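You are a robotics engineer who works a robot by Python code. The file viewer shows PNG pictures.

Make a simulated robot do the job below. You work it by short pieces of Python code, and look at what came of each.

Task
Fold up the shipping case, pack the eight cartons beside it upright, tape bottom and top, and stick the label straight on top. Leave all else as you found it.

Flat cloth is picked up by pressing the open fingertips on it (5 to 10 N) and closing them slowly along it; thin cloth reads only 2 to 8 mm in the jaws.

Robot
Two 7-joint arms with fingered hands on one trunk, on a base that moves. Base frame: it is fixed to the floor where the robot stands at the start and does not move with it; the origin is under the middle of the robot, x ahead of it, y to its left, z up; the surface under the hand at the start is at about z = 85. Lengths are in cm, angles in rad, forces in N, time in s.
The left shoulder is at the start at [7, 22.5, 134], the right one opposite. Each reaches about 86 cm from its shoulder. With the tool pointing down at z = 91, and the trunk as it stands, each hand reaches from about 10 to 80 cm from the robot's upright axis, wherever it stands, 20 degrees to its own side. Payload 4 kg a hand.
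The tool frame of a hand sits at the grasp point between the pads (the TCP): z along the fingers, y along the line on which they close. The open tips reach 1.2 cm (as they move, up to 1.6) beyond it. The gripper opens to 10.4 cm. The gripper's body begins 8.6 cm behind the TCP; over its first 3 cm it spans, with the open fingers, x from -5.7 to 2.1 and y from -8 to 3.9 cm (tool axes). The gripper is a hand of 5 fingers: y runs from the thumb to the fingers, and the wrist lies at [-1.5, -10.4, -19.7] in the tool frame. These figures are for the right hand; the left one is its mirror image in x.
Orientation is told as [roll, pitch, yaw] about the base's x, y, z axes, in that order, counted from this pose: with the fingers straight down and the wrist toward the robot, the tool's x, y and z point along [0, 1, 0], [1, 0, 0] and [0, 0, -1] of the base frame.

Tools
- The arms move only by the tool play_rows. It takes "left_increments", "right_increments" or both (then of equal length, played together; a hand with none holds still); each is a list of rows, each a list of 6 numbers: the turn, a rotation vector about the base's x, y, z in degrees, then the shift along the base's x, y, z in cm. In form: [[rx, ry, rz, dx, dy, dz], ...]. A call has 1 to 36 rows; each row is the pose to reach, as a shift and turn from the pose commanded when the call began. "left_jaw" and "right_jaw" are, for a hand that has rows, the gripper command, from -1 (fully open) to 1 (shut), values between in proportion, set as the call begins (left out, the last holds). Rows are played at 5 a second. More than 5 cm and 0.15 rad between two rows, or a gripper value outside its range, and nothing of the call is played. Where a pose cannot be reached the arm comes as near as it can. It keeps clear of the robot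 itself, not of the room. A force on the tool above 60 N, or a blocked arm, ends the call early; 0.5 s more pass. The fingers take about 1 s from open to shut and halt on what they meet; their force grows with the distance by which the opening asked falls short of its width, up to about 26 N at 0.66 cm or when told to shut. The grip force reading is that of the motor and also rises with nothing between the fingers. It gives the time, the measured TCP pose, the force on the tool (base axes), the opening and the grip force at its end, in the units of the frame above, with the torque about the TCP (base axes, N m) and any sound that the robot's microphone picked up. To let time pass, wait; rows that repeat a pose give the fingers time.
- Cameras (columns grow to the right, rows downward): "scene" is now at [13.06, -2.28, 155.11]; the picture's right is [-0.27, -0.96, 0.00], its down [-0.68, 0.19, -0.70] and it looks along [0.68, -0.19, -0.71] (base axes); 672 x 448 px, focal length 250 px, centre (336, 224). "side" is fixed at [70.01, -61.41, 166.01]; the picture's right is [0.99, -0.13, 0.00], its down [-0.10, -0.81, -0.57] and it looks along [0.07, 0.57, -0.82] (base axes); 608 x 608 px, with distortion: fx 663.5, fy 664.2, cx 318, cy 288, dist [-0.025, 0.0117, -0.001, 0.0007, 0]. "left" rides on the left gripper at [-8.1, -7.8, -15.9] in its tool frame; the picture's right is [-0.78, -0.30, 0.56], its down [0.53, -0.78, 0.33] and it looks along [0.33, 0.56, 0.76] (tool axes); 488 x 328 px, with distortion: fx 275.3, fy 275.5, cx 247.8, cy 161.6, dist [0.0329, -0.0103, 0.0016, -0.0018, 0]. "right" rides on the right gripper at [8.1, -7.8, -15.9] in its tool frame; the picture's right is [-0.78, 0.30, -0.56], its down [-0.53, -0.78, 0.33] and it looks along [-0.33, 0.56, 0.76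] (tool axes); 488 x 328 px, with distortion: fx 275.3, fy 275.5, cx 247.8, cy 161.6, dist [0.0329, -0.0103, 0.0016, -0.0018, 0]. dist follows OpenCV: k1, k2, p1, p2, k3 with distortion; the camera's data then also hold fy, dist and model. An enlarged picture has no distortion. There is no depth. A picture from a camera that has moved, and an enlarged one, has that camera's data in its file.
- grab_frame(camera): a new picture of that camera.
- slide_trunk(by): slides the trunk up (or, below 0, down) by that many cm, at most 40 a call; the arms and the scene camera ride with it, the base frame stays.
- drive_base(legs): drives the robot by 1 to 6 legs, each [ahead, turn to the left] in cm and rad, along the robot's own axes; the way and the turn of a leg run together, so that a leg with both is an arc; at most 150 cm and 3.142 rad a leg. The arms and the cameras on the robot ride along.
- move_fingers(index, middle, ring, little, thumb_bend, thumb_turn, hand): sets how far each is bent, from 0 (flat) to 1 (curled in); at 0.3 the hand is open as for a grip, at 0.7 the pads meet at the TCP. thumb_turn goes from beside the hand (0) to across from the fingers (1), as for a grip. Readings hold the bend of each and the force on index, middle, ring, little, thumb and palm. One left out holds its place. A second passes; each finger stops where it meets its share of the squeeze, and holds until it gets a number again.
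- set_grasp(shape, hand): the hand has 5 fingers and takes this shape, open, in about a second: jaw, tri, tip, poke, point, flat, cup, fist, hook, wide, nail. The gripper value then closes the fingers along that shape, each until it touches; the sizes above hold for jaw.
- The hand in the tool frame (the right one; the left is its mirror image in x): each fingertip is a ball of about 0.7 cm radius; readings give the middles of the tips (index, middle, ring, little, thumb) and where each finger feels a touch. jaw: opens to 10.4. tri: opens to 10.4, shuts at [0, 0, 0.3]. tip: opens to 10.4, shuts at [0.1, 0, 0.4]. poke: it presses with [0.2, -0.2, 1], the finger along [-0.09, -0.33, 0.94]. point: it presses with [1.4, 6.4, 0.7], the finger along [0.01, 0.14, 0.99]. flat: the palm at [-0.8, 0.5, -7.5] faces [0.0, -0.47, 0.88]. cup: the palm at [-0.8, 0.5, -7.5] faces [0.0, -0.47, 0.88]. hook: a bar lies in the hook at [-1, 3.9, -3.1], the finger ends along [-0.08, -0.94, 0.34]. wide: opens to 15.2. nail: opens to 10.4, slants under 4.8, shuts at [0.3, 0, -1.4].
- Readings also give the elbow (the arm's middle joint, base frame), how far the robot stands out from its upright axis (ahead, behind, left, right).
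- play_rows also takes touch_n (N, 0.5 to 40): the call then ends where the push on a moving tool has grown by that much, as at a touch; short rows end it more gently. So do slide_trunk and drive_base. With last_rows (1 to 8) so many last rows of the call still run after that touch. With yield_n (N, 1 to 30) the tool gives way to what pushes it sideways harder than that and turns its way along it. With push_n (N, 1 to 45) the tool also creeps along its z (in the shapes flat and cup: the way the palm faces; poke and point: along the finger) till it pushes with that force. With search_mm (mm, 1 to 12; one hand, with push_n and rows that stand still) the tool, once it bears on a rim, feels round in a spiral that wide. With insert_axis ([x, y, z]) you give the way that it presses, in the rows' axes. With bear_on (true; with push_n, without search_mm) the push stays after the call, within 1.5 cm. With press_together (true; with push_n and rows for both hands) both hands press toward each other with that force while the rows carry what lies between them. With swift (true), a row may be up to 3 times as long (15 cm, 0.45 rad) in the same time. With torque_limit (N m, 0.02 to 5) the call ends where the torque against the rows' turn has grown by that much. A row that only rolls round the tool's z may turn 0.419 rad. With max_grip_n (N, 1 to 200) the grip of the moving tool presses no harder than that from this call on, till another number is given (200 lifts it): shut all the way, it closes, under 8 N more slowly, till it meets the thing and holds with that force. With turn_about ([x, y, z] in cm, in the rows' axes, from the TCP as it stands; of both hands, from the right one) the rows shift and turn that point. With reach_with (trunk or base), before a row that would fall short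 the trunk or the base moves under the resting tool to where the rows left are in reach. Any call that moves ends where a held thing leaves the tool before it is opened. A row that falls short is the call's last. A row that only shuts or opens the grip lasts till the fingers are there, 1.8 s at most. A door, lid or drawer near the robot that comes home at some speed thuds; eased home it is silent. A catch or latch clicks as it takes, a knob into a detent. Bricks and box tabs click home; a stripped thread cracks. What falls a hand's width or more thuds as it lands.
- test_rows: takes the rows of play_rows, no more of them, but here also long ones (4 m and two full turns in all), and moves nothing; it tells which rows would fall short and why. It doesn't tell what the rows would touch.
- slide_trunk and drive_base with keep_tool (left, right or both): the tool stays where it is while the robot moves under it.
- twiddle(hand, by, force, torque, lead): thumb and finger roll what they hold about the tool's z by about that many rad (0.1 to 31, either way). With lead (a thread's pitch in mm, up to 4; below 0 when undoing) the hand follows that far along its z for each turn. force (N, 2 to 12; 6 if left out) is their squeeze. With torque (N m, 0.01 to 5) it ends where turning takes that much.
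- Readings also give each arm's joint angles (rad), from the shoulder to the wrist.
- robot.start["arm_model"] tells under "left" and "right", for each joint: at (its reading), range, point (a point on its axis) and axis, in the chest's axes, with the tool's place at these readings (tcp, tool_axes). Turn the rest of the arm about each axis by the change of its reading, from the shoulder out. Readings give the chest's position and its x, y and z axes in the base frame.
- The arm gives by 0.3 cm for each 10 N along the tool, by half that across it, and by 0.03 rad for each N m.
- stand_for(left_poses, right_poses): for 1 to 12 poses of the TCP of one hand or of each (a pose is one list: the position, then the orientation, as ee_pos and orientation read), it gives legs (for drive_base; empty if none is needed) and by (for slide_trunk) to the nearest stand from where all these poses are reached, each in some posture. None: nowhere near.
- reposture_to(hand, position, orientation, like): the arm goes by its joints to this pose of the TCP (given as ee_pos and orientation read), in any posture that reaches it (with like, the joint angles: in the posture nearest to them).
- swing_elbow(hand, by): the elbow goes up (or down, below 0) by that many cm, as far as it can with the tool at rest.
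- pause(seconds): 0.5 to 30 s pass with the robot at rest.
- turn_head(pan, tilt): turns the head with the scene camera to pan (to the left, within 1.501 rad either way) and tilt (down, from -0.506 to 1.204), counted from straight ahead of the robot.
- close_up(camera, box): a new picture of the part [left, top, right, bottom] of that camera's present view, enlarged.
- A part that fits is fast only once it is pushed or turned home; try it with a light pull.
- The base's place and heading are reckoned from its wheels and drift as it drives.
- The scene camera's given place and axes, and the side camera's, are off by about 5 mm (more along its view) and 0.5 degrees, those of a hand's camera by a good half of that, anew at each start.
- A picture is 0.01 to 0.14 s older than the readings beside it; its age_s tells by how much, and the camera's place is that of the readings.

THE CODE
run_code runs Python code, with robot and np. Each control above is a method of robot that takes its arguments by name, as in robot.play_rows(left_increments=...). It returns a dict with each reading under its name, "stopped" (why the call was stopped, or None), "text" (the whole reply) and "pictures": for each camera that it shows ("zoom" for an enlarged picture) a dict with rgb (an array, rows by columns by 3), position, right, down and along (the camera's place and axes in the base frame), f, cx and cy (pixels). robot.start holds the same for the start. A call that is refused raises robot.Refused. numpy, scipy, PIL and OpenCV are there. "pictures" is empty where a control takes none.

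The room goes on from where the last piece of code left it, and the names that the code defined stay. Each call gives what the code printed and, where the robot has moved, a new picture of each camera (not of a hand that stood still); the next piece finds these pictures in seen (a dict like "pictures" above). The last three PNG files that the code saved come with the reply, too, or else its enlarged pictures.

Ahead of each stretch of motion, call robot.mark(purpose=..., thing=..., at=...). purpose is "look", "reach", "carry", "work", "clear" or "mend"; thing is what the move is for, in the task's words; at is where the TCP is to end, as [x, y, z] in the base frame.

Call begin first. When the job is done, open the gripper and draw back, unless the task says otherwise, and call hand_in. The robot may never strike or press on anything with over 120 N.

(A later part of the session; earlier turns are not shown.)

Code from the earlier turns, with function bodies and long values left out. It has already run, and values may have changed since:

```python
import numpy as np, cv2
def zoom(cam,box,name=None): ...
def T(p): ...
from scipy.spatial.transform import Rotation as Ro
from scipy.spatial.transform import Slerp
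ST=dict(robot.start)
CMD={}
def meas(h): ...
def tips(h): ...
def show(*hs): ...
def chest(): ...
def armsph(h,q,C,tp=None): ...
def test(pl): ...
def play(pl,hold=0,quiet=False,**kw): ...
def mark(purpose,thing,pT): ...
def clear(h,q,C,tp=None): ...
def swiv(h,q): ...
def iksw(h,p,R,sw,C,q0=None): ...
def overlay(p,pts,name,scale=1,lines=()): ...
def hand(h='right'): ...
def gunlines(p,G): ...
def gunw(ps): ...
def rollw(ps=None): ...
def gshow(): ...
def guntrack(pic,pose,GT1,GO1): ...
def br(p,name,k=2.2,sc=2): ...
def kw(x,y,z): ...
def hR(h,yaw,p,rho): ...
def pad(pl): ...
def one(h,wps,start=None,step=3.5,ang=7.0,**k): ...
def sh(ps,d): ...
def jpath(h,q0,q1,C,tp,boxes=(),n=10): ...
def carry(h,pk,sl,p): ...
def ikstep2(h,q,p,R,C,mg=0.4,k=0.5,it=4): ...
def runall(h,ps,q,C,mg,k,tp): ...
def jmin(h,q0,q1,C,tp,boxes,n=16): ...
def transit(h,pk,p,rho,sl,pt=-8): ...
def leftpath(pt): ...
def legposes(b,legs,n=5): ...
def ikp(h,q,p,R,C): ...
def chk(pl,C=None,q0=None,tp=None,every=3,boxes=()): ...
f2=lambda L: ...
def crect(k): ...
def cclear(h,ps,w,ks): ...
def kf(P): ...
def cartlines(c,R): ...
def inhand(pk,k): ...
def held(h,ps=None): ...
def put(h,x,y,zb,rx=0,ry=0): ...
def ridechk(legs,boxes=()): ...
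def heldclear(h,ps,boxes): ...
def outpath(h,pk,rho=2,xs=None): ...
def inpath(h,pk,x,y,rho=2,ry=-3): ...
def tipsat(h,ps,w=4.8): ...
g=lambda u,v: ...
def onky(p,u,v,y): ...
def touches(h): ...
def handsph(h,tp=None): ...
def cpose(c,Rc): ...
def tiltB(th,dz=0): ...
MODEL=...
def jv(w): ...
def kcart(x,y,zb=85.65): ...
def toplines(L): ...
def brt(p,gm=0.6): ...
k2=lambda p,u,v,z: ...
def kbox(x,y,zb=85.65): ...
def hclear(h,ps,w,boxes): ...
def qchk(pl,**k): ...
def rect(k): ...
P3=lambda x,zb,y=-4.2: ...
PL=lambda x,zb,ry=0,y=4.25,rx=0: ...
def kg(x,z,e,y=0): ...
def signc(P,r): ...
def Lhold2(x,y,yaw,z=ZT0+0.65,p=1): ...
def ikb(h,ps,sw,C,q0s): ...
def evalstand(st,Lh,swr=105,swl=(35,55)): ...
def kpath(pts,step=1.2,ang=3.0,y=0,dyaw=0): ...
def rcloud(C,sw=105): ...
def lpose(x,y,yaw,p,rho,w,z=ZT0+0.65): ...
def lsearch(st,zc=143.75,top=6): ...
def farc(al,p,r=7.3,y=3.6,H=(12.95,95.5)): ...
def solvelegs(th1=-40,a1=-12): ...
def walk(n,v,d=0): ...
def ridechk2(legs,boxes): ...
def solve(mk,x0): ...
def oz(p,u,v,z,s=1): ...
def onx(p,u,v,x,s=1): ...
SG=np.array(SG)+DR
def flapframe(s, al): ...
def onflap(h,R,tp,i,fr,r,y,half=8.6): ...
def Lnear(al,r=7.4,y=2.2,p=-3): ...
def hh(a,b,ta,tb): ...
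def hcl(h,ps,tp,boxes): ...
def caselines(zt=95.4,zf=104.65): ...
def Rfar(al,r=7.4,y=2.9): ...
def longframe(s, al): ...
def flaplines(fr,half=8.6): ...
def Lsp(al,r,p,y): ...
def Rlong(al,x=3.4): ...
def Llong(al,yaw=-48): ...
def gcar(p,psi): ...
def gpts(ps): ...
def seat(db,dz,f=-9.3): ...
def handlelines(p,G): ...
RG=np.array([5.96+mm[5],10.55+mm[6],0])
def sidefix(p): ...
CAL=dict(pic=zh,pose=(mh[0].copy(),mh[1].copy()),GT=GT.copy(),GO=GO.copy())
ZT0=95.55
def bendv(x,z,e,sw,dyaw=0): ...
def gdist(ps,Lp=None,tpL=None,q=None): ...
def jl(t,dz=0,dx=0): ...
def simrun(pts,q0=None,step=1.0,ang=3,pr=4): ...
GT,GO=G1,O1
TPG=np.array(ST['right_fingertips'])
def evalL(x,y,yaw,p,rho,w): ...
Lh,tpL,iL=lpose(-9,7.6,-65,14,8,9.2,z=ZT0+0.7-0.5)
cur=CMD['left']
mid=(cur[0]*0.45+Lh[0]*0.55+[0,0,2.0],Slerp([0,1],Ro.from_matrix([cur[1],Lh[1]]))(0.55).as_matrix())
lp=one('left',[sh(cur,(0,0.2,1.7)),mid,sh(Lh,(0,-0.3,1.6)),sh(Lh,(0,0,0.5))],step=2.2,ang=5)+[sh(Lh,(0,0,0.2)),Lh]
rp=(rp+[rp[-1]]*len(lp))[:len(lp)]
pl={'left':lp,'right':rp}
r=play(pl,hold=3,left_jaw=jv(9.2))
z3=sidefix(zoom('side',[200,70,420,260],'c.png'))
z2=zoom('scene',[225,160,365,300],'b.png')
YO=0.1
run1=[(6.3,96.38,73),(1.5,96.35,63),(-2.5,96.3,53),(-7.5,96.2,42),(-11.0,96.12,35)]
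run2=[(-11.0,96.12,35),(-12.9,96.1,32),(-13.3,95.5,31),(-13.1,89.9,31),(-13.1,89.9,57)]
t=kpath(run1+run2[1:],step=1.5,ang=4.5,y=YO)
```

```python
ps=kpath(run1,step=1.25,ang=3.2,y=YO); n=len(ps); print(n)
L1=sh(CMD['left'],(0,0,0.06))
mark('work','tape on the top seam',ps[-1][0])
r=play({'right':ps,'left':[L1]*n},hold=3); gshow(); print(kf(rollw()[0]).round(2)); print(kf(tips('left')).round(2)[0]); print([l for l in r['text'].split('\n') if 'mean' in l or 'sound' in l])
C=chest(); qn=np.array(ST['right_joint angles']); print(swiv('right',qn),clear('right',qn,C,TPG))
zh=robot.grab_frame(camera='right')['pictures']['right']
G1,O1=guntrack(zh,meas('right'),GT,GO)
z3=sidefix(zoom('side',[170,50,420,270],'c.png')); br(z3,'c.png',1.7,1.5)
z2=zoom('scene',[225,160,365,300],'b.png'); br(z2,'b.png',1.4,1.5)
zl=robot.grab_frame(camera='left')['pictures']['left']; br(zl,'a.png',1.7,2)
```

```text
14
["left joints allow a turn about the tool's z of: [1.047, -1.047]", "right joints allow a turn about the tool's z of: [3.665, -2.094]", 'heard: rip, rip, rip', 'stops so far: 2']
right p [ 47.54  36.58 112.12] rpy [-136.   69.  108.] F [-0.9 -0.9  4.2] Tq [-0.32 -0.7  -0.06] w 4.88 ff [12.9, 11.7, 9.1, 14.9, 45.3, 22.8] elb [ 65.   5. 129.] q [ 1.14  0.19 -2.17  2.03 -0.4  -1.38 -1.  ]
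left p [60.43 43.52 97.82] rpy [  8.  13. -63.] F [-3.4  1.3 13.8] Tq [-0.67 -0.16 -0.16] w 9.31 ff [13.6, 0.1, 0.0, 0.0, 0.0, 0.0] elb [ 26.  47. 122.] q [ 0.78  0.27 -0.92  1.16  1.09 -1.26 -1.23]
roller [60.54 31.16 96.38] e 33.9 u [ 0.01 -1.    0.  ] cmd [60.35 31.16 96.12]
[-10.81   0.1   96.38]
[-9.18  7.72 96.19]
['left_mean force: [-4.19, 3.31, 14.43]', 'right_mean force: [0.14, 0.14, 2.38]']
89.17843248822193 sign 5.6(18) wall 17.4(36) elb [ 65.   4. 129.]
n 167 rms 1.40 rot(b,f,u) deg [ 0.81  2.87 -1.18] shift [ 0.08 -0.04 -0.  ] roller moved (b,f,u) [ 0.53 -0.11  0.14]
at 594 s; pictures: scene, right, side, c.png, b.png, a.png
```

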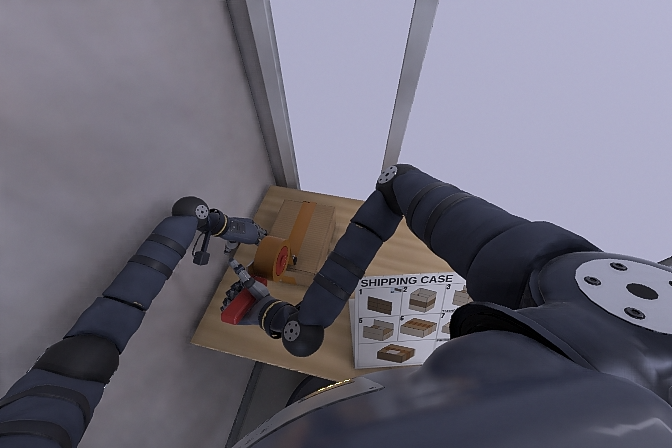

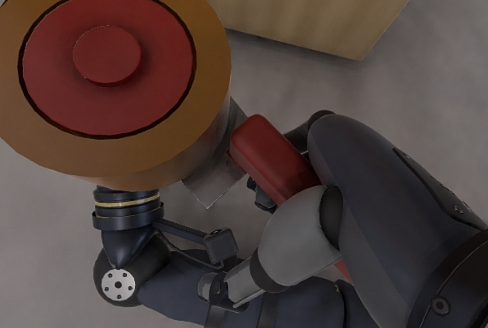

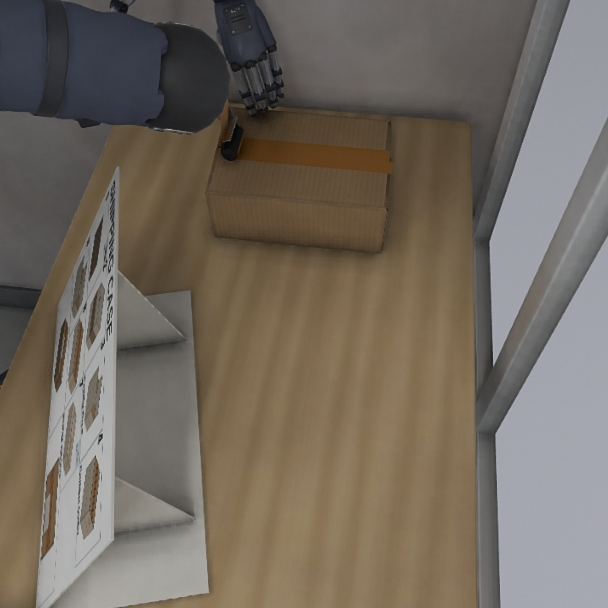

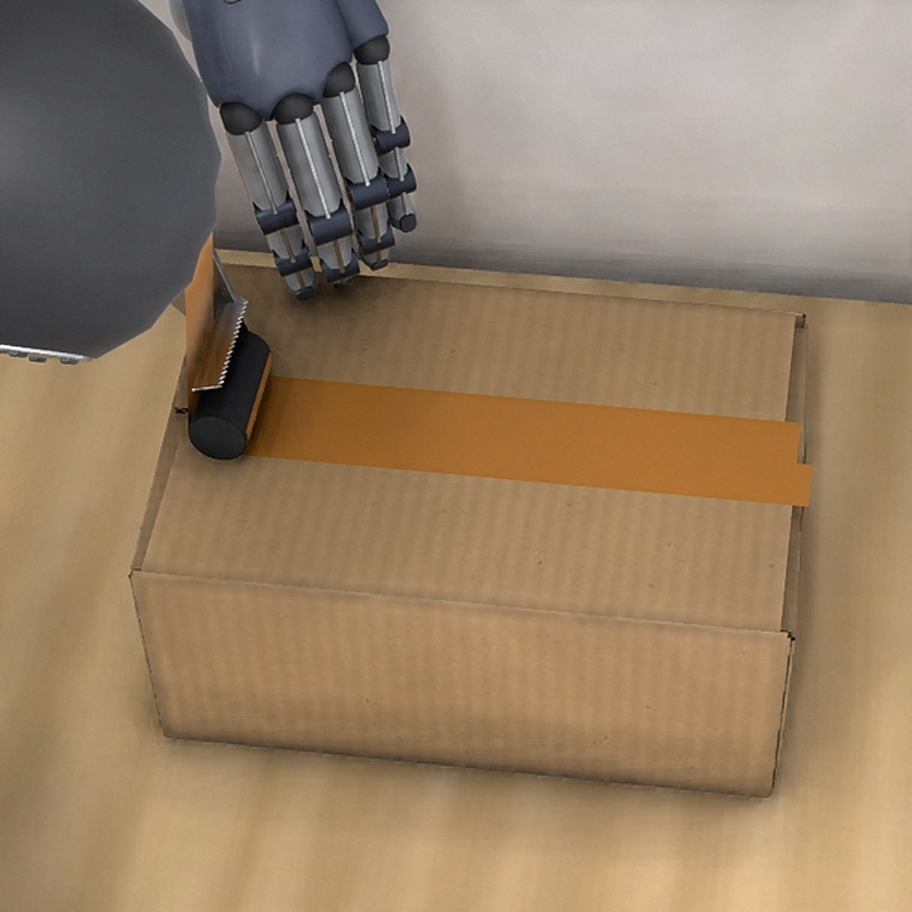

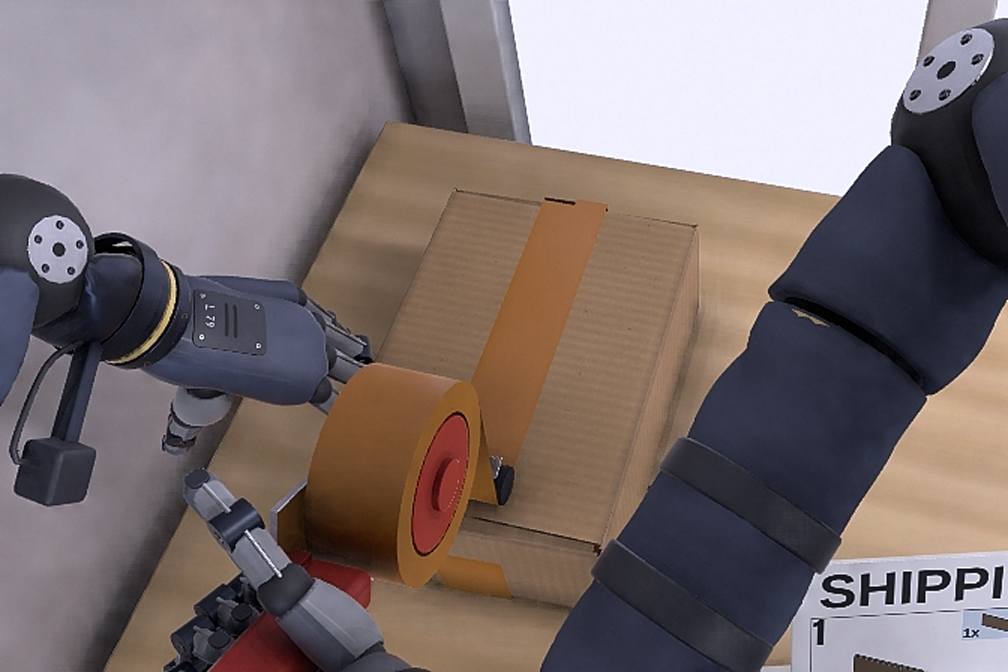

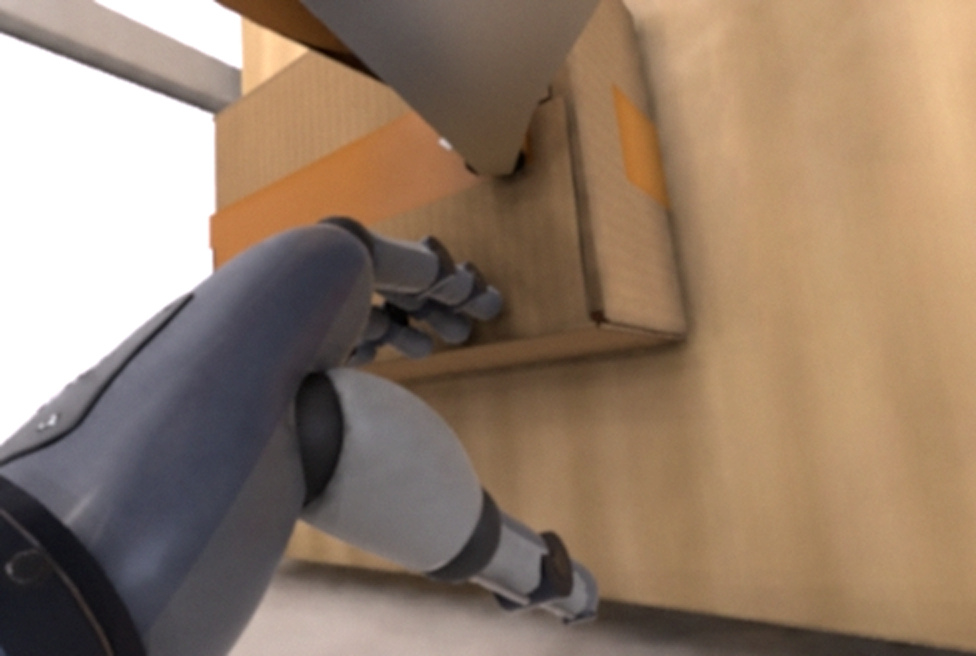

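```python
GT,GO=G1,O1; ROLT=GO+GT@RG; gshow(); print(kf(rollw()[0]).round(2),kf(rollw(CMD['right'])[0]).round(2))
run2=[(-10.9,96.3,35),(-12.9,96.2,32),(-13.3,95.5,31),(-13.6,89.9,31),(-13.6,89.9,57)]
for m in ([.4,.5],[.5,.5]):
    MODEL[:]=m; ps,Q=simrun(run2,step=1.3,ang=5,pr=3)
MODEL[:]=[.4,.5]
for sw in (97,105):
    q0,er=iksw('right',*CMD['right'],sw,C,qn); print(sw,er,q0.round(2),armsph('right',q0,C)[0][7].round(1)); ps,Q=simrun(run2,q0=q0,step=1.3,ang=5,pr=3)
MODEL[:]=[.5,.5]
z2=zoom('scene',[300,190,420,310],'b.png')
P,r_=armsph('right',qn,C,TPG)
overlay(brt(z2),[],'b.png',1.5,[SG[[3,0,1]],P[7:18]])
```

```text
roller [60.7  31.01 96.61] e 33.3 u [-0.01 -1.    0.  ] cmd [60.52 31.01 96.34]
[-10.65  -0.05  96.61] [-10.83  -0.05  96.34]
0 [-12.2   0.1  96.2] [ 1.11  0.16 -2.18  2.02 -0.41 -1.4  -1.02] err 0.0 sign 6.3 sw 87
3 [-13.4   0.1  93.3] [ 0.99  0.13 -2.19  1.91 -0.51 -1.4  -1.05] err 0.0 sign 3.8 sw 81
6 [-13.6   0.1  89.9] [ 0.93  0.15 -2.18  1.83 -0.56 -1.33 -1.  ] err 0.0 sign 2.1 sw 79
9 [-13.6   0.1  89.9] [ 1.05  0.31 -2.09  1.98 -0.45 -1.12 -0.86] err 0.0 sign 4.0 sw 85
11 [-13.6   0.1  89.9] [ 1.12  0.43 -2.04  2.02 -0.38 -0.94 -0.75] err 0.0 sign 3.8 sw 90
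0 [-12.2   0.1  96.2] [ 1.07  0.19 -2.14  2.02 -0.44 -1.38 -1.07] err 0.0 sign 5.9 sw 84
3 [-13.4   0.1  93.3] [ 0.91  0.18 -2.1   1.91 -0.56 -1.35 -1.14] err 0.0 sign 2.9 sw 74
6 [-13.6   0.1  89.9] [ 0.84  0.2  -2.08  1.83 -0.62 -1.27 -1.1 ] err 0.0 sign 1.4 sw 71
9 [-13.6   0.1  89.9] [ 0.95  0.36 -1.98  1.98 -0.46 -1.07 -0.97] err 0.0 sign 3.3 sw 78
11 [-13.6   0.1  89.9] [ 1.02  0.47 -1.93  2.02 -0.36 -0.9  -0.88] err 0.0 sign 3.8 sw 83
97 3.828728211747782e-09 [ 1.23  0.14 -2.26  2.04 -0.35 -1.41 -0.88] [ 64.6   6.7 131.5]
0 [-12.2   0.1  96.2] [ 1.17  0.12 -2.23  2.02 -0.38 -1.43 -0.95] err 0.0 sign 6.3 sw 92
3 [-13.4   0.1  93.3] [ 1.01  0.12 -2.2   1.91 -0.5  -1.41 -1.03] err 0.0 sign 4.0 sw 82
6 [-13.6   0.1  89.9] [ 0.93  0.15 -2.18  1.83 -0.56 -1.33 -1.  ] err 0.0 sign 2.1 sw 79
9 [-13.6   0.1  89.9] [ 1.05  0.31 -2.09  1.98 -0.45 -1.12 -0.86] err 0.0 sign 4.0 sw 85
11 [-13.6   0.1  89.9] [ 1.12  0.43 -2.04  2.02 -0.38 -0.94 -0.75] err 0.0 sign 3.8 sw 90
105 1.6687735021095501e-09 [ 1.32  0.06 -2.35  2.04 -0.3  -1.45 -0.76] [ 63.9   9.3 134. ]
0 [-12.2   0.1  96.2] [ 1.23  0.07 -2.3   2.02 -0.35 -1.46 -0.87] err 0.0 sign 6.3 sw 98
3 [-13.4   0.1  93.3] [ 1.02  0.11 -2.22  1.91 -0.48 -1.42 -1.01] err 0.0 sign 4.3 sw 84
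6 [-13.6   0.1  89.9] [ 0.93  0.15 -2.18  1.83 -0.56 -1.33 -1.  ] err 0.0 sign 2.1 sw 79
9 [-13.6   0.1  89.9] [ 1.05  0.31 -2.09  1.98 -0.45 -1.12 -0.86] err 0.0 sign 4.0 sw 85
11 [-13.6   0.1  89.9] [ 1.12  0.43 -2.04  2.02 -0.38 -0.94 -0.75] err 0.0 sign 3.8 sw 90
at 594 s; pictures: b.png
```

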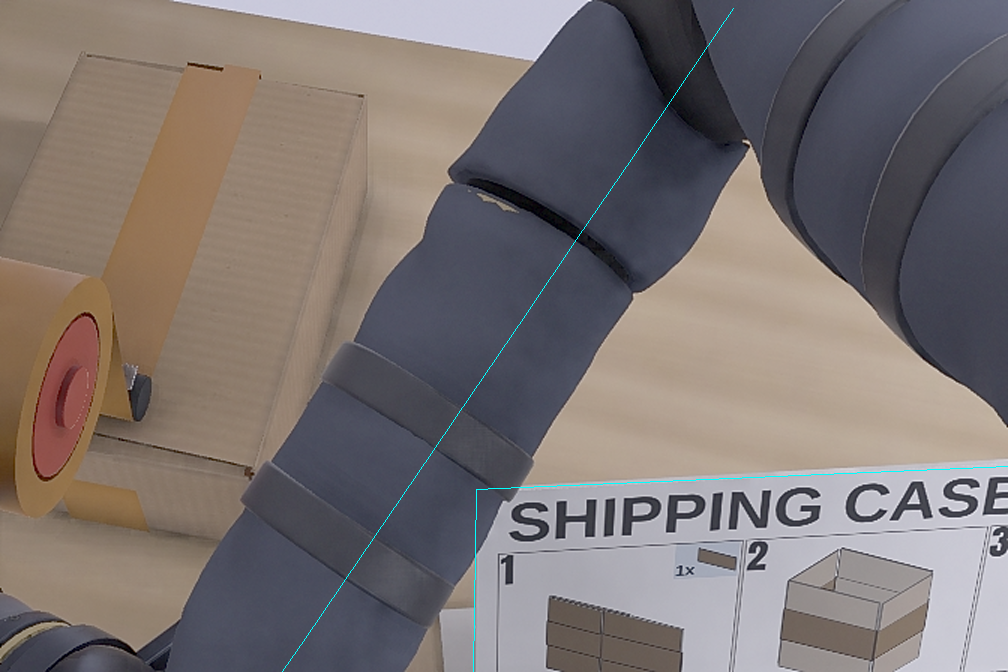

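```python
zl=robot.grab_frame(camera='left')['pictures']['left']
print('bottom leg (left cam)',[kf(T(onx(zl,u/2,v/2,kw(-13.15,0,0)[0]))).round(2) for u,v in ((613,88),(627,180),(654,126),(668,208))] if False else '')
run2=[(-10.83,96.34,34.4),(-12.6,96.3,33),(-13.3,96.3,33),(-13.3,95.9,33),(-13.1,95.2,33),(-13.05,93.4,33.5)]
ps=kpath(run2,step=0.5,ang=3,y=0.0); n=len(ps); print(n); test({'right':ps})
mark('work','tape on the top seam',ps[-1][0])
r=play({'right':ps},hold=3); gshow(); print(kf(rollw()[0]).round(2)); show('left'); print(kf(tips('left')).round(2)[0]); print([l for l in r['text'].split('\n') if 'mean' in l or 'sound' in l])
C=chest(); qn=np.array(ST['right_joint angles']); print(swiv('right',qn),clear('right',qn,C,TPG))
zh=robot.grab_frame(camera='right')['pictures']['right']
G1,O1=guntrack(zh,meas('right'),GT,GO); p_,R_=meas('right'); print('roller',kf(p_+R_@(O1+G1@RG)).round(2))
z3=sidefix(zoom('side',[160,90,290,220],'c.png')); br(z3,'c.png',1.7,1.5)
z1=zoom('left',[220,0,380,160],'a.png'); br(z1,'a.png',2.0,2)
```

```text
bottom leg (left cam) 
11
TEST: every row is in reach
["right joints allow a turn about the tool's z of: [3.491, -2.269]", 'heard: rip', 'stops so far: 2']
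right p [ 45.01  36.37 109.72] rpy [-149.   71.   97.] F [-2.  -0.3 14.8] Tq [-0.71 -2.39 -0.11] w 5.13 ff [9.2, 12.3, 11.1, 16.5, 61.3, 50.9] elb [ 62.   2. 123.] q [ 0.92  0.21 -2.06  1.94 -0.54 -1.35 -1.21]
roller [59.45 30.78 95.41] e 28.6 u [ 0.   -1.    0.01] cmd [58.3  31.05 93.4 ]
[-11.9   -0.28  95.41]
left p [60.52 43.11 97.85] rpy [  8.  13. -63.] F [-0.5 -2.2  9. ] Tq [-0.63 -0.23 -0.07] w 9.42 ff [9.1, 0.7, 0.1, 0.0, 0.0, 0.0] elb [ 26.  46. 121.] q [ 0.78  0.27 -0.93  1.16  1.08 -1.25 -1.23]
[-8.84  6.83 96.21]
['left_mean force: [-1.15, -0.59, 10.08]', 'right_mean force: [-1.93, 0.34, 14.76]']
73.75777278325953 sign 3.5(11) wall 17.6(36) elb [ 62.   2. 123.]
n 164 rms 1.43 rot(b,f,u) deg [1.55 2.19 2.06] shift [-0.14  0.25 -0.09] roller moved (b,f,u) [-0.87  0.33  0.38]
roller [-10.86  -0.43  96.46]
at 597 s; pictures: scene, right, left, side, c.png, a.png
```

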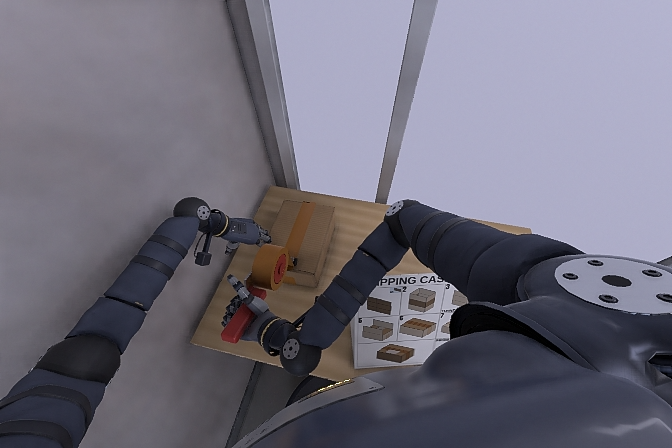

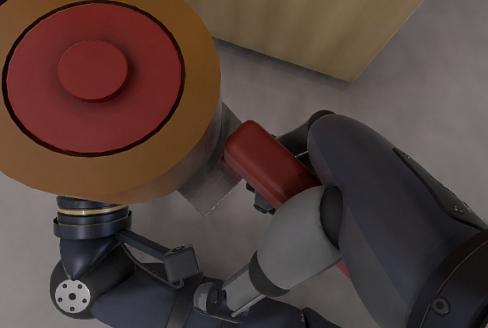

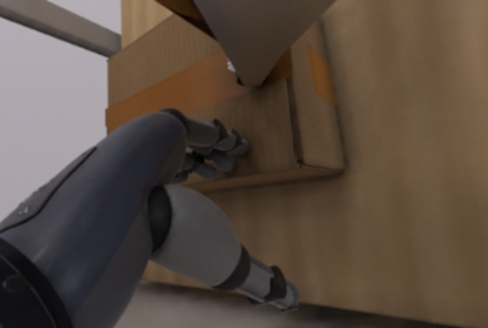

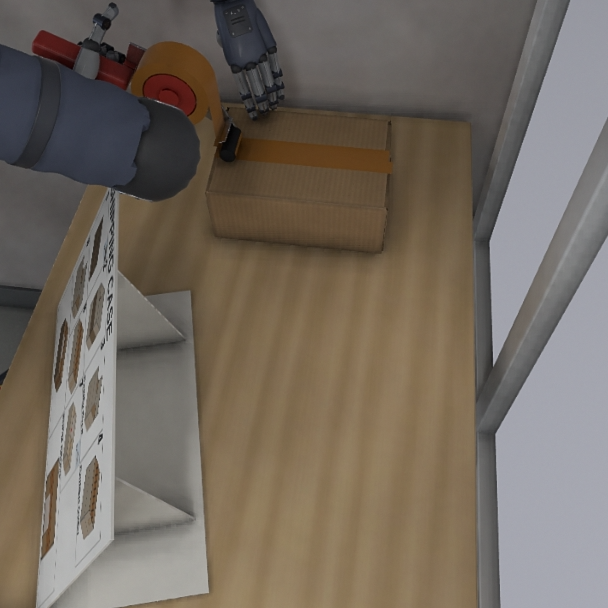

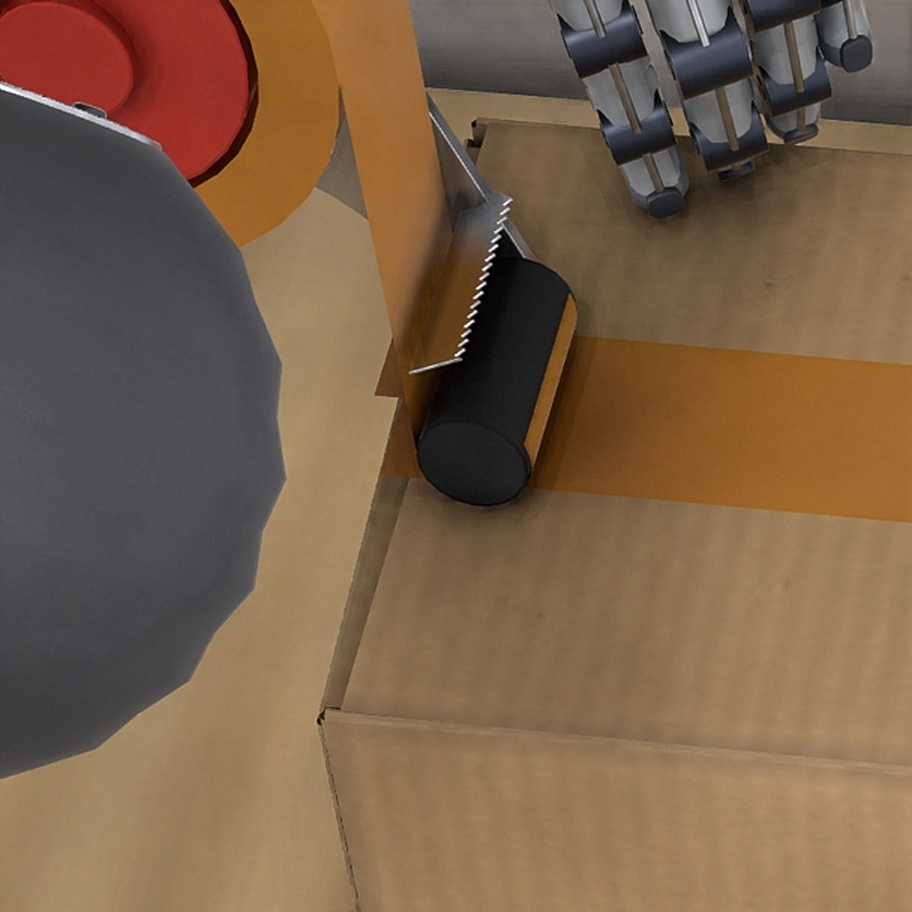

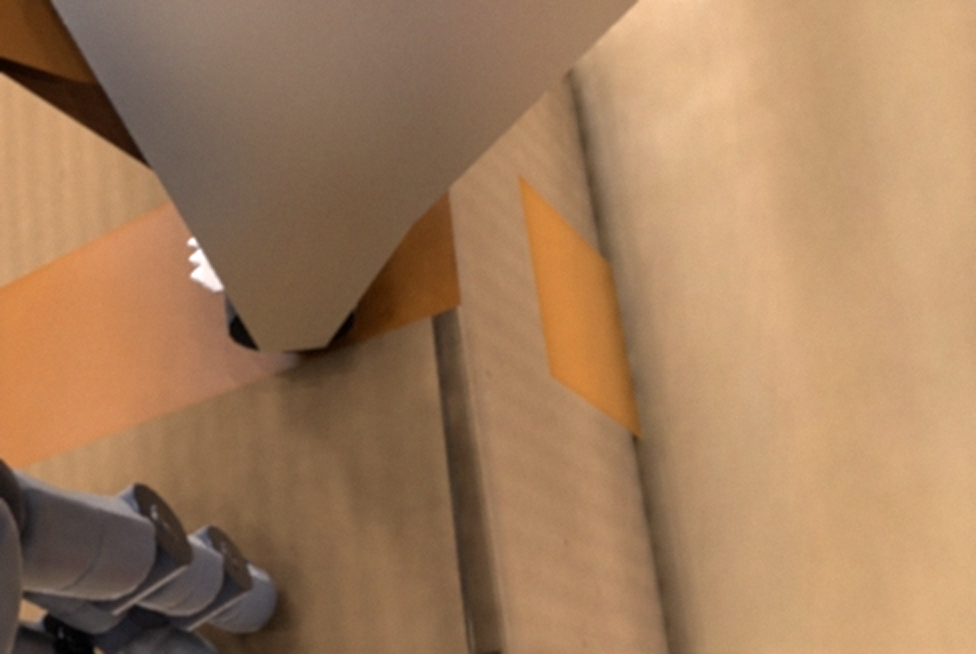

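```python
ps=kpath([(-13.05,93.4,33.5),(-13.2,95.0,33.5),(-13.4,95.9,33.5),(-13.7,96.1,33.5)],step=0.6,ang=3,y=0.1)
mark('mend','tape on the top seam',ps[-1][0])
r=play({'right':ps},hold=3); gshow(); print(kf(rollw()[0]).round(2)); show('left'); print([l for l in r['text'].split('\n') if 'mean' in l or 'sound' in l])
C=chest(); qn=np.array(ST['right_joint angles']); print(swiv('right',qn),clear('right',qn,C,TPG))
zh=robot.grab_frame(camera='right')['pictures']['right']
G1,O1=guntrack(zh,meas('right'),GT,GO); p_,R_=meas('right'); print('roller',kf(p_+R_@(O1+G1@RG)).round(2))
z3=sidefix(zoom('side',[160,90,290,220],'c.png')); br(z3,'c.png',1.7,1.5)
z1=zoom('left',[220,0,380,160],'a.png'); br(z1,'a.png',2.0,2)
```

```text
["right joints allow a turn about the tool's z of: [3.665, -2.094]", 'stops so far: 2']
right p [ 44.47  36.48 111.77] rpy [-139.   69.  106.] F [0.9 0.  2.7] Tq [-0.04 -0.7   0.02] w 4.67 ff [11.7, 12.4, 9.4, 15.4, 42.8, 24.4] elb [ 62.   2. 123.] q [ 0.93  0.21 -2.03  2.02 -0.5  -1.37 -1.22]
roller [57.96 31.03 96.51] e 32.2 u [-0. -1. -0.] cmd [57.65 31.15 96.1 ]
[-13.39  -0.03  96.51]
left p [60.7  42.99 97.82] rpy [  8.  12. -63.] F [ 0.6 -4.2 12.1] Tq [-0.7  -0.22 -0.07] w 9.29 ff [11.7, 0.0, 0.1, 0.0, 0.1, 0.0] elb [ 26.  46. 121.] q [ 0.78  0.27 -0.93  1.16  1.09 -1.25 -1.23]
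['left_mean force: [-0.44, -4.96, 11.31]', 'right_mean force: [-0.1, -0.17, 2.11]']
72.01240087215163 sign 4.7(11) wall 17.6(36) elb [ 62.   2. 123.]
n 166 rms 1.47 rot(b,f,u) deg [ 1.03  3.45 -1.02] shift [0.02 0.09 0.08] roller moved (b,f,u) [0.42 0.03 0.27]
roller [-13.21  -0.15  96.54]
at 599 s; pictures: scene, right, side, c.png, a.png
```

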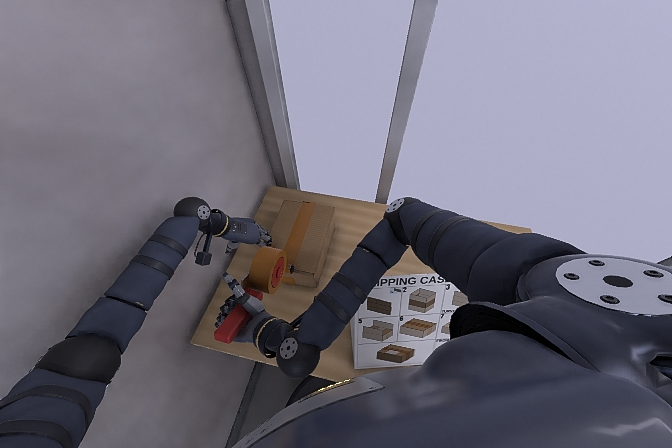

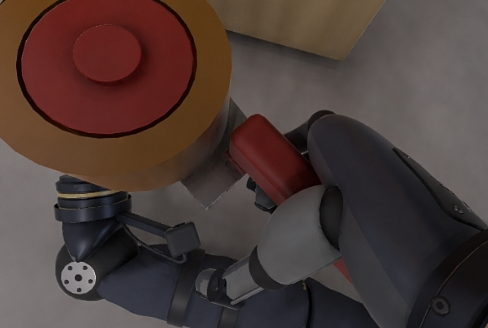

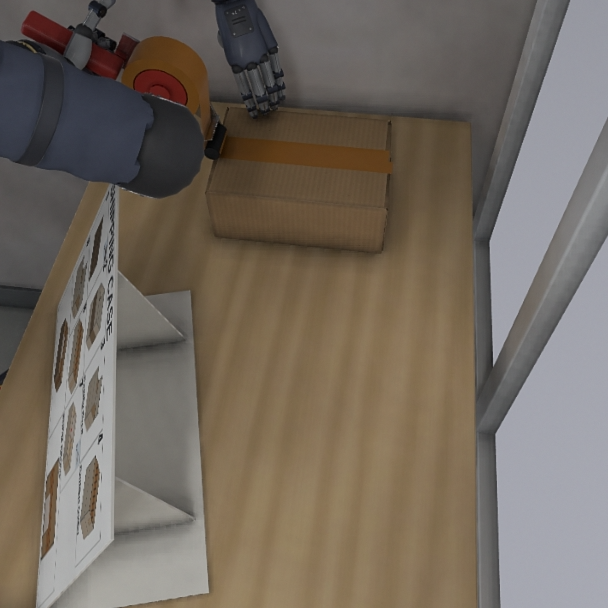

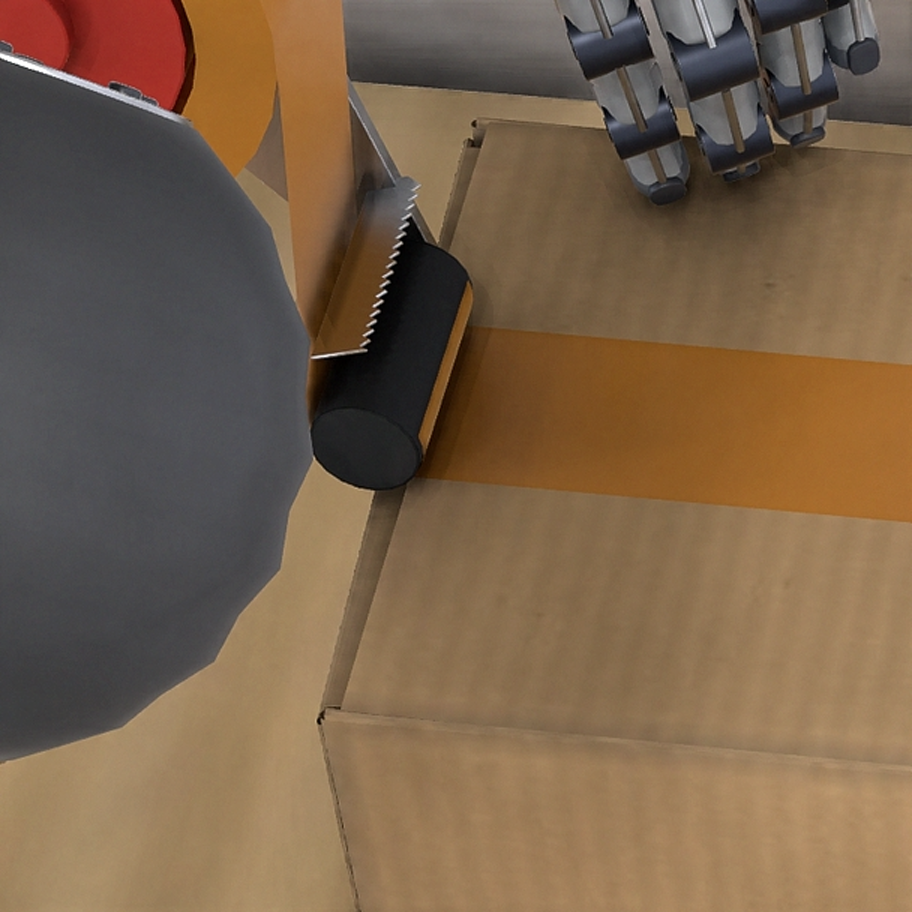

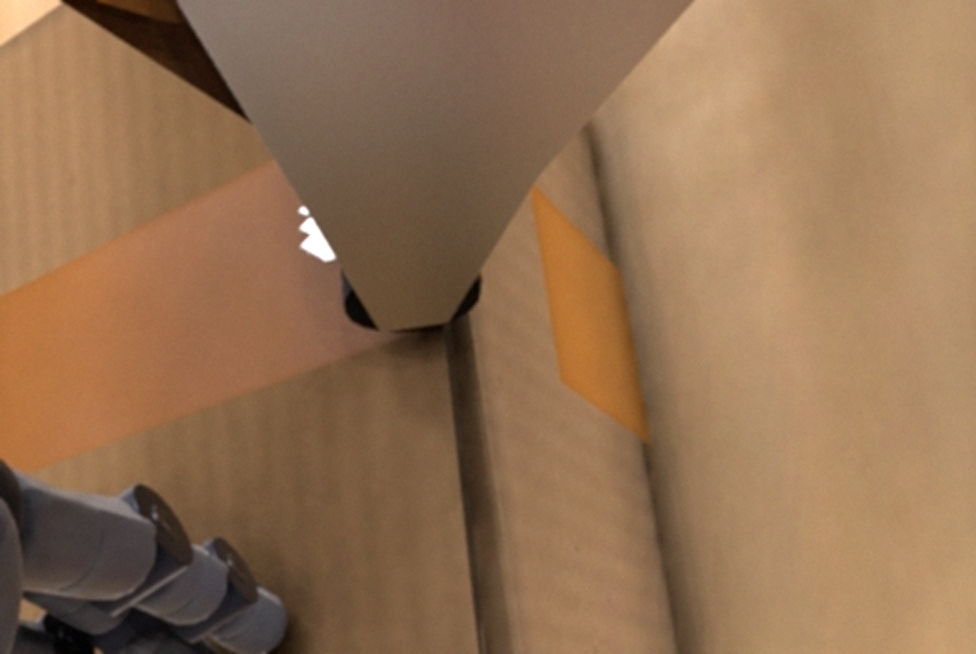

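```python
pts=[(-13.7,96.1,33.5),(-14.35,96.1,33.5),(-14.55,95.75,34),(-14.35,95.3,34),(-13.5,95.35,34),(-13.3,95.0,34.5),(-13.3,93.6,35)]
YO=0.2
for m in ([.55,.7],[.4,0]):
    MODEL[:]=m; ps,Q=simrun(pts+[(-13.3,90.5,36),(-13.3,90.5,58)],step=1.3,ang=5,pr=4)
MODEL[:]=[.5,.5]
ps=kpath(pts,step=0.4,ang=3,y=YO); n=len(ps); print(n); test({'right':ps})
mark('work','tape on the top seam',ps[-1][0])
r=play({'right':ps},hold=3); gshow(); print(kf(rollw()[0]).round(2)); show('left'); print([l for l in r['text'].split('\n') if 'mean' in l or 'sound' in l])
C=chest(); qn=np.array(ST['right_joint angles']); print(swiv('right',qn),clear('right',qn,C,TPG))
zh=robot.grab_frame(camera='right')['pictures']['right']
G1,O1=guntrack(zh,meas('right'),GT,GO); p_,R_=meas('right'); print('roller',kf(p_+R_@(O1+G1@RG)).round(2))
z3=sidefix(zoom('side',[80,90,260,270],'c.png')); br(z3,'c.png',1.7,1.5)
z1=zoom('left',[220,0,380,160],'a.png'); br(z1,'a.png',2.0,2)
```

```text
0 [-14.5   0.2  95.6] [ 0.91  0.2  -2.02  2.   -0.5  -1.35 -1.2 ] err 0.0 sign 4.4 sw 71
4 [-13.3   0.2  91.9] [ 0.87  0.25 -2.02  1.91 -0.56 -1.24 -1.13] err 0.0 sign 2.6 sw 72
8 [-13.3   0.2  90.5] [ 0.94  0.39 -1.94  1.99 -0.43 -1.04 -0.99] err 0.0 sign 3.8 sw 77
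10 [-13.3   0.2  90.5] [ 1.01  0.48 -1.89  2.02 -0.33 -0.87 -0.9 ] err 0.0 sign 3.8 sw 82
0 [-14.5   0.2  95.6] [ 0.91  0.2  -2.02  2.   -0.5  -1.35 -1.2 ] err 0.0 sign 4.4 sw 71
4 [-13.3   0.2  91.9] [ 0.89  0.24 -2.04  1.91 -0.55 -1.26 -1.11] err 0.0 sign 2.8 sw 73
8 [-13.3   0.2  90.5] [ 0.97  0.38 -1.97  1.99 -0.43 -1.05 -0.96] err 0.0 sign 4.0 sw 79
10 [-13.3   0.2  90.5] [ 1.03  0.48 -1.92  2.02 -0.34 -0.88 -0.87] err 0.0 sign 3.8 sw 83
11
TEST: every row is in reach
["right joints allow a turn about the tool's z of: [3.491, -2.269]", 'stops so far: 2']
right p [ 45.24  36.45 109.54] rpy [-131.   68.  113.] F [-2.4 -0.3 -4.5] Tq [ 0.28  0.49 -0.08] w 4.57 ff [10.7, 11.9, 10.2, 12.9, 24.1, 26.8] elb [ 62.   1. 123.] q [ 0.91  0.24 -2.04  1.97 -0.52 -1.3  -1.14]
roller [57.89 30.95 93.6 ] e 35.2 u [-0. -1.  0.] cmd [58.05 31.25 93.6 ]
[-13.46  -0.11  93.6 ]
left p [60.69 43.04 97.89] rpy [  8.  12. -63.] F [ 0.1 -4.3 11.2] Tq [-0.75 -0.19 -0.08] w 9.26 ff [11.8, 0.1, 0.1, 0.0, 0.1, 0.1] elb [ 26.  46. 121.] q [ 0.78  0.27 -0.92  1.16  1.09 -1.25 -1.23]
['left_mean force: [-0.15, -4.16, 12.16]', 'right_mean force: [-1.38, 0.58, -4.31]']
73.0641687370904 sign 3.6(11) wall 17.5(36) elb [ 62.   1. 123.]
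n 103 rms 4.44 rot(b,f,u) deg [ 8.02 16.18 12.8 ] shift [ 1.7   1.04 -2.04] roller moved (b,f,u) [-2.57  0.98  0.7 ]
roller [-10.8   -0.52  95.57]
at 602 s; pictures: scene, right, side, c.png, a.png
```

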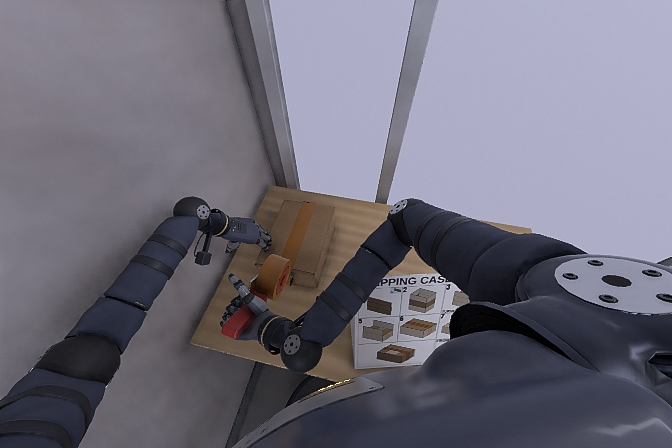

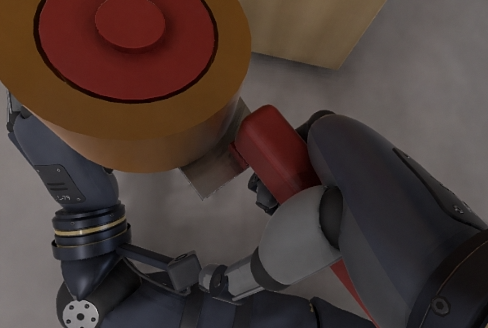

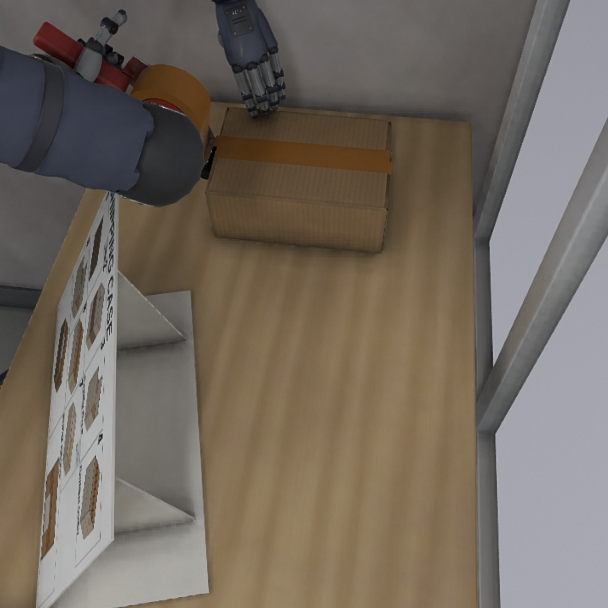

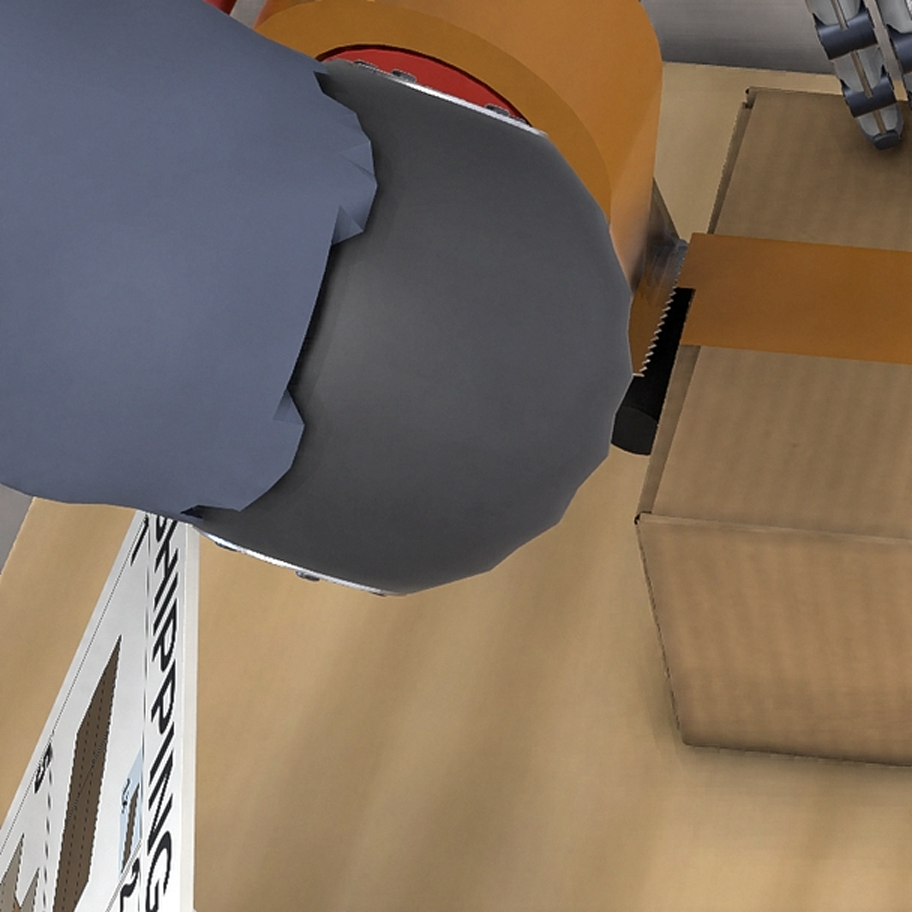

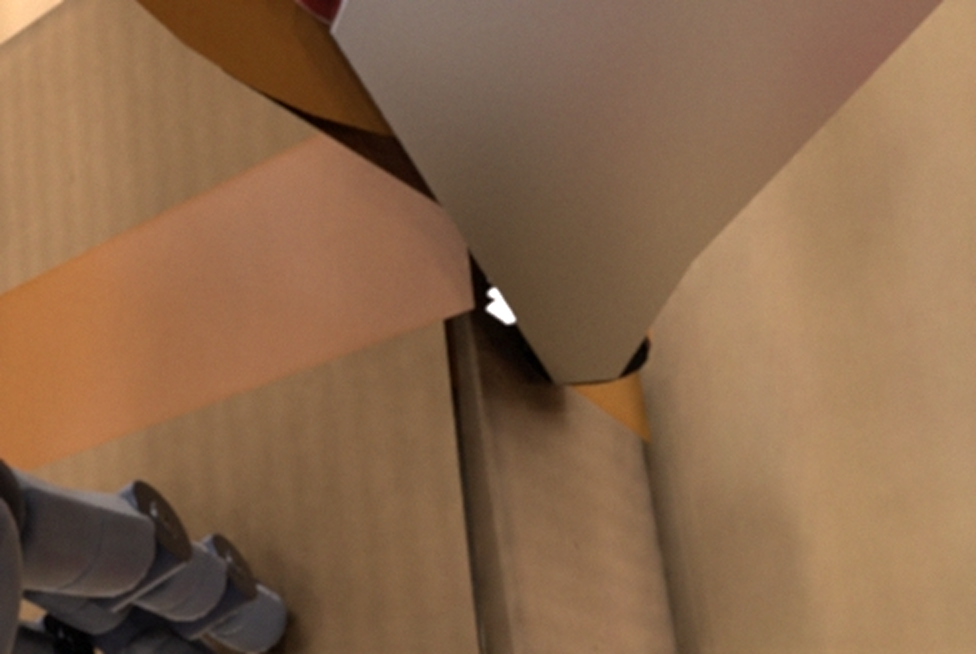

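```python
hand()
import io,contextlib
piv=np.array([0,0,-6.]); best=[]
for ru in (-10,-7,-4):
  for rf in (-8,0,8):
    for rb in (-5,0,5):
        Q=Ro.from_rotvec(CAL['GT']@np.radians([rb,rf,ru])).as_matrix(); Gi=Q@CAL['GT']; Oi=piv+Q@(CAL['GO']-piv)
        s=io.StringIO()
        with contextlib.redirect_stdout(s):
            Ga,Oa=guntrack(zh,meas('right'),Gi,Oi); Ga,Oa=guntrack(zh,meas('right'),Ga,Oa)
        line=s.getvalue().strip().split('\n')[-1]; best.append((float(line.split()[3]),line,Ga,Oa))
best.sort(key=lambda x:x[0])
for b_ in best[:6]: print(b_[1])
G1,O1=best[0][2:]
p_,R_=meas('right'); print('roller',kf(p_+R_@(O1+G1@RG)).round(2),(R_@G1).round(2))
overlay(brt(zh),[],'a.png',2.0,gunlines(p_+R_@O1,R_@G1)+handlelines(p_+R_@O1,R_@G1))
z2=zoom('scene',[205,225,325,355],'b.png'); overlay(brt(z2),[],'b.png',1.5,gunlines(p_+R_@O1,R_@G1)+handlelines(p_+R_@O1,R_@G1))
zl=robot.grab_frame(camera='left')['pictures']['left']; overlay(brt(zl),[],'c.png',2.0,gunlines(p_+R_@O1,R_@G1))
```

```text
tips [[0.69, -0.23, -3.82], [-0.86, -0.71, -4.41], [-2.54, -0.98, -4.8], [-4.09, -0.48, -5.51], [0.36, -4.63, 0.29]]
bend [0.87, 0.92, 0.91, 0.91, 0.34, 1.0] ff [10.7, 11.9, 10.2, 12.9, 24.1, 26.8] grip 47.9
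['right_touch: [[1.23, 3.13, -3.67], [-0.82, -0.98, -4.84], [-2.06, -1.56, -5.11], [-3.48, -0.93, -5.73], [0.35, -2.1, -7.79]]']
n 147 rms 1.34 rot(b,f,u) deg [ 1.62 11.01 -5.83] shift [0.44 0.09 0.08] roller moved (b,f,u) [ 2.58 -0.32 -0.1 ]
n 147 rms 1.35 rot(b,f,u) deg [ 1.62 11.   -5.82] shift [0.44 0.09 0.08] roller moved (b,f,u) [ 2.58 -0.32 -0.1 ]
n 147 rms 1.38 rot(b,f,u) deg [ 1.6  11.03 -5.82] shift [0.44 0.09 0.09] roller moved (b,f,u) [ 2.58 -0.32 -0.1 ]
n 147 rms 1.39 rot(b,f,u) deg [ 1.57 10.96 -5.83] shift [0.44 0.09 0.09] roller moved (b,f,u) [ 2.59 -0.32 -0.11]
n 147 rms 1.40 rot(b,f,u) deg [ 1.58 11.   -5.86] shift [0.43 0.09 0.09] roller moved (b,f,u) [ 2.59 -0.32 -0.11]
n 147 rms 1.41 rot(b,f,u) deg [ 1.6  10.97 -5.85] shift [0.44 0.09 0.08] roller moved (b,f,u) [ 2.59 -0.32 -0.11]
roller [-14.78   0.03  92.  ] [[-0.63  0.77 -0.1 ]
 [ 0.14 -0.01 -0.99]
 [-0.76 -0.64 -0.1 ]]
at 602 s; pictures: a.png, b.png, c.png
```

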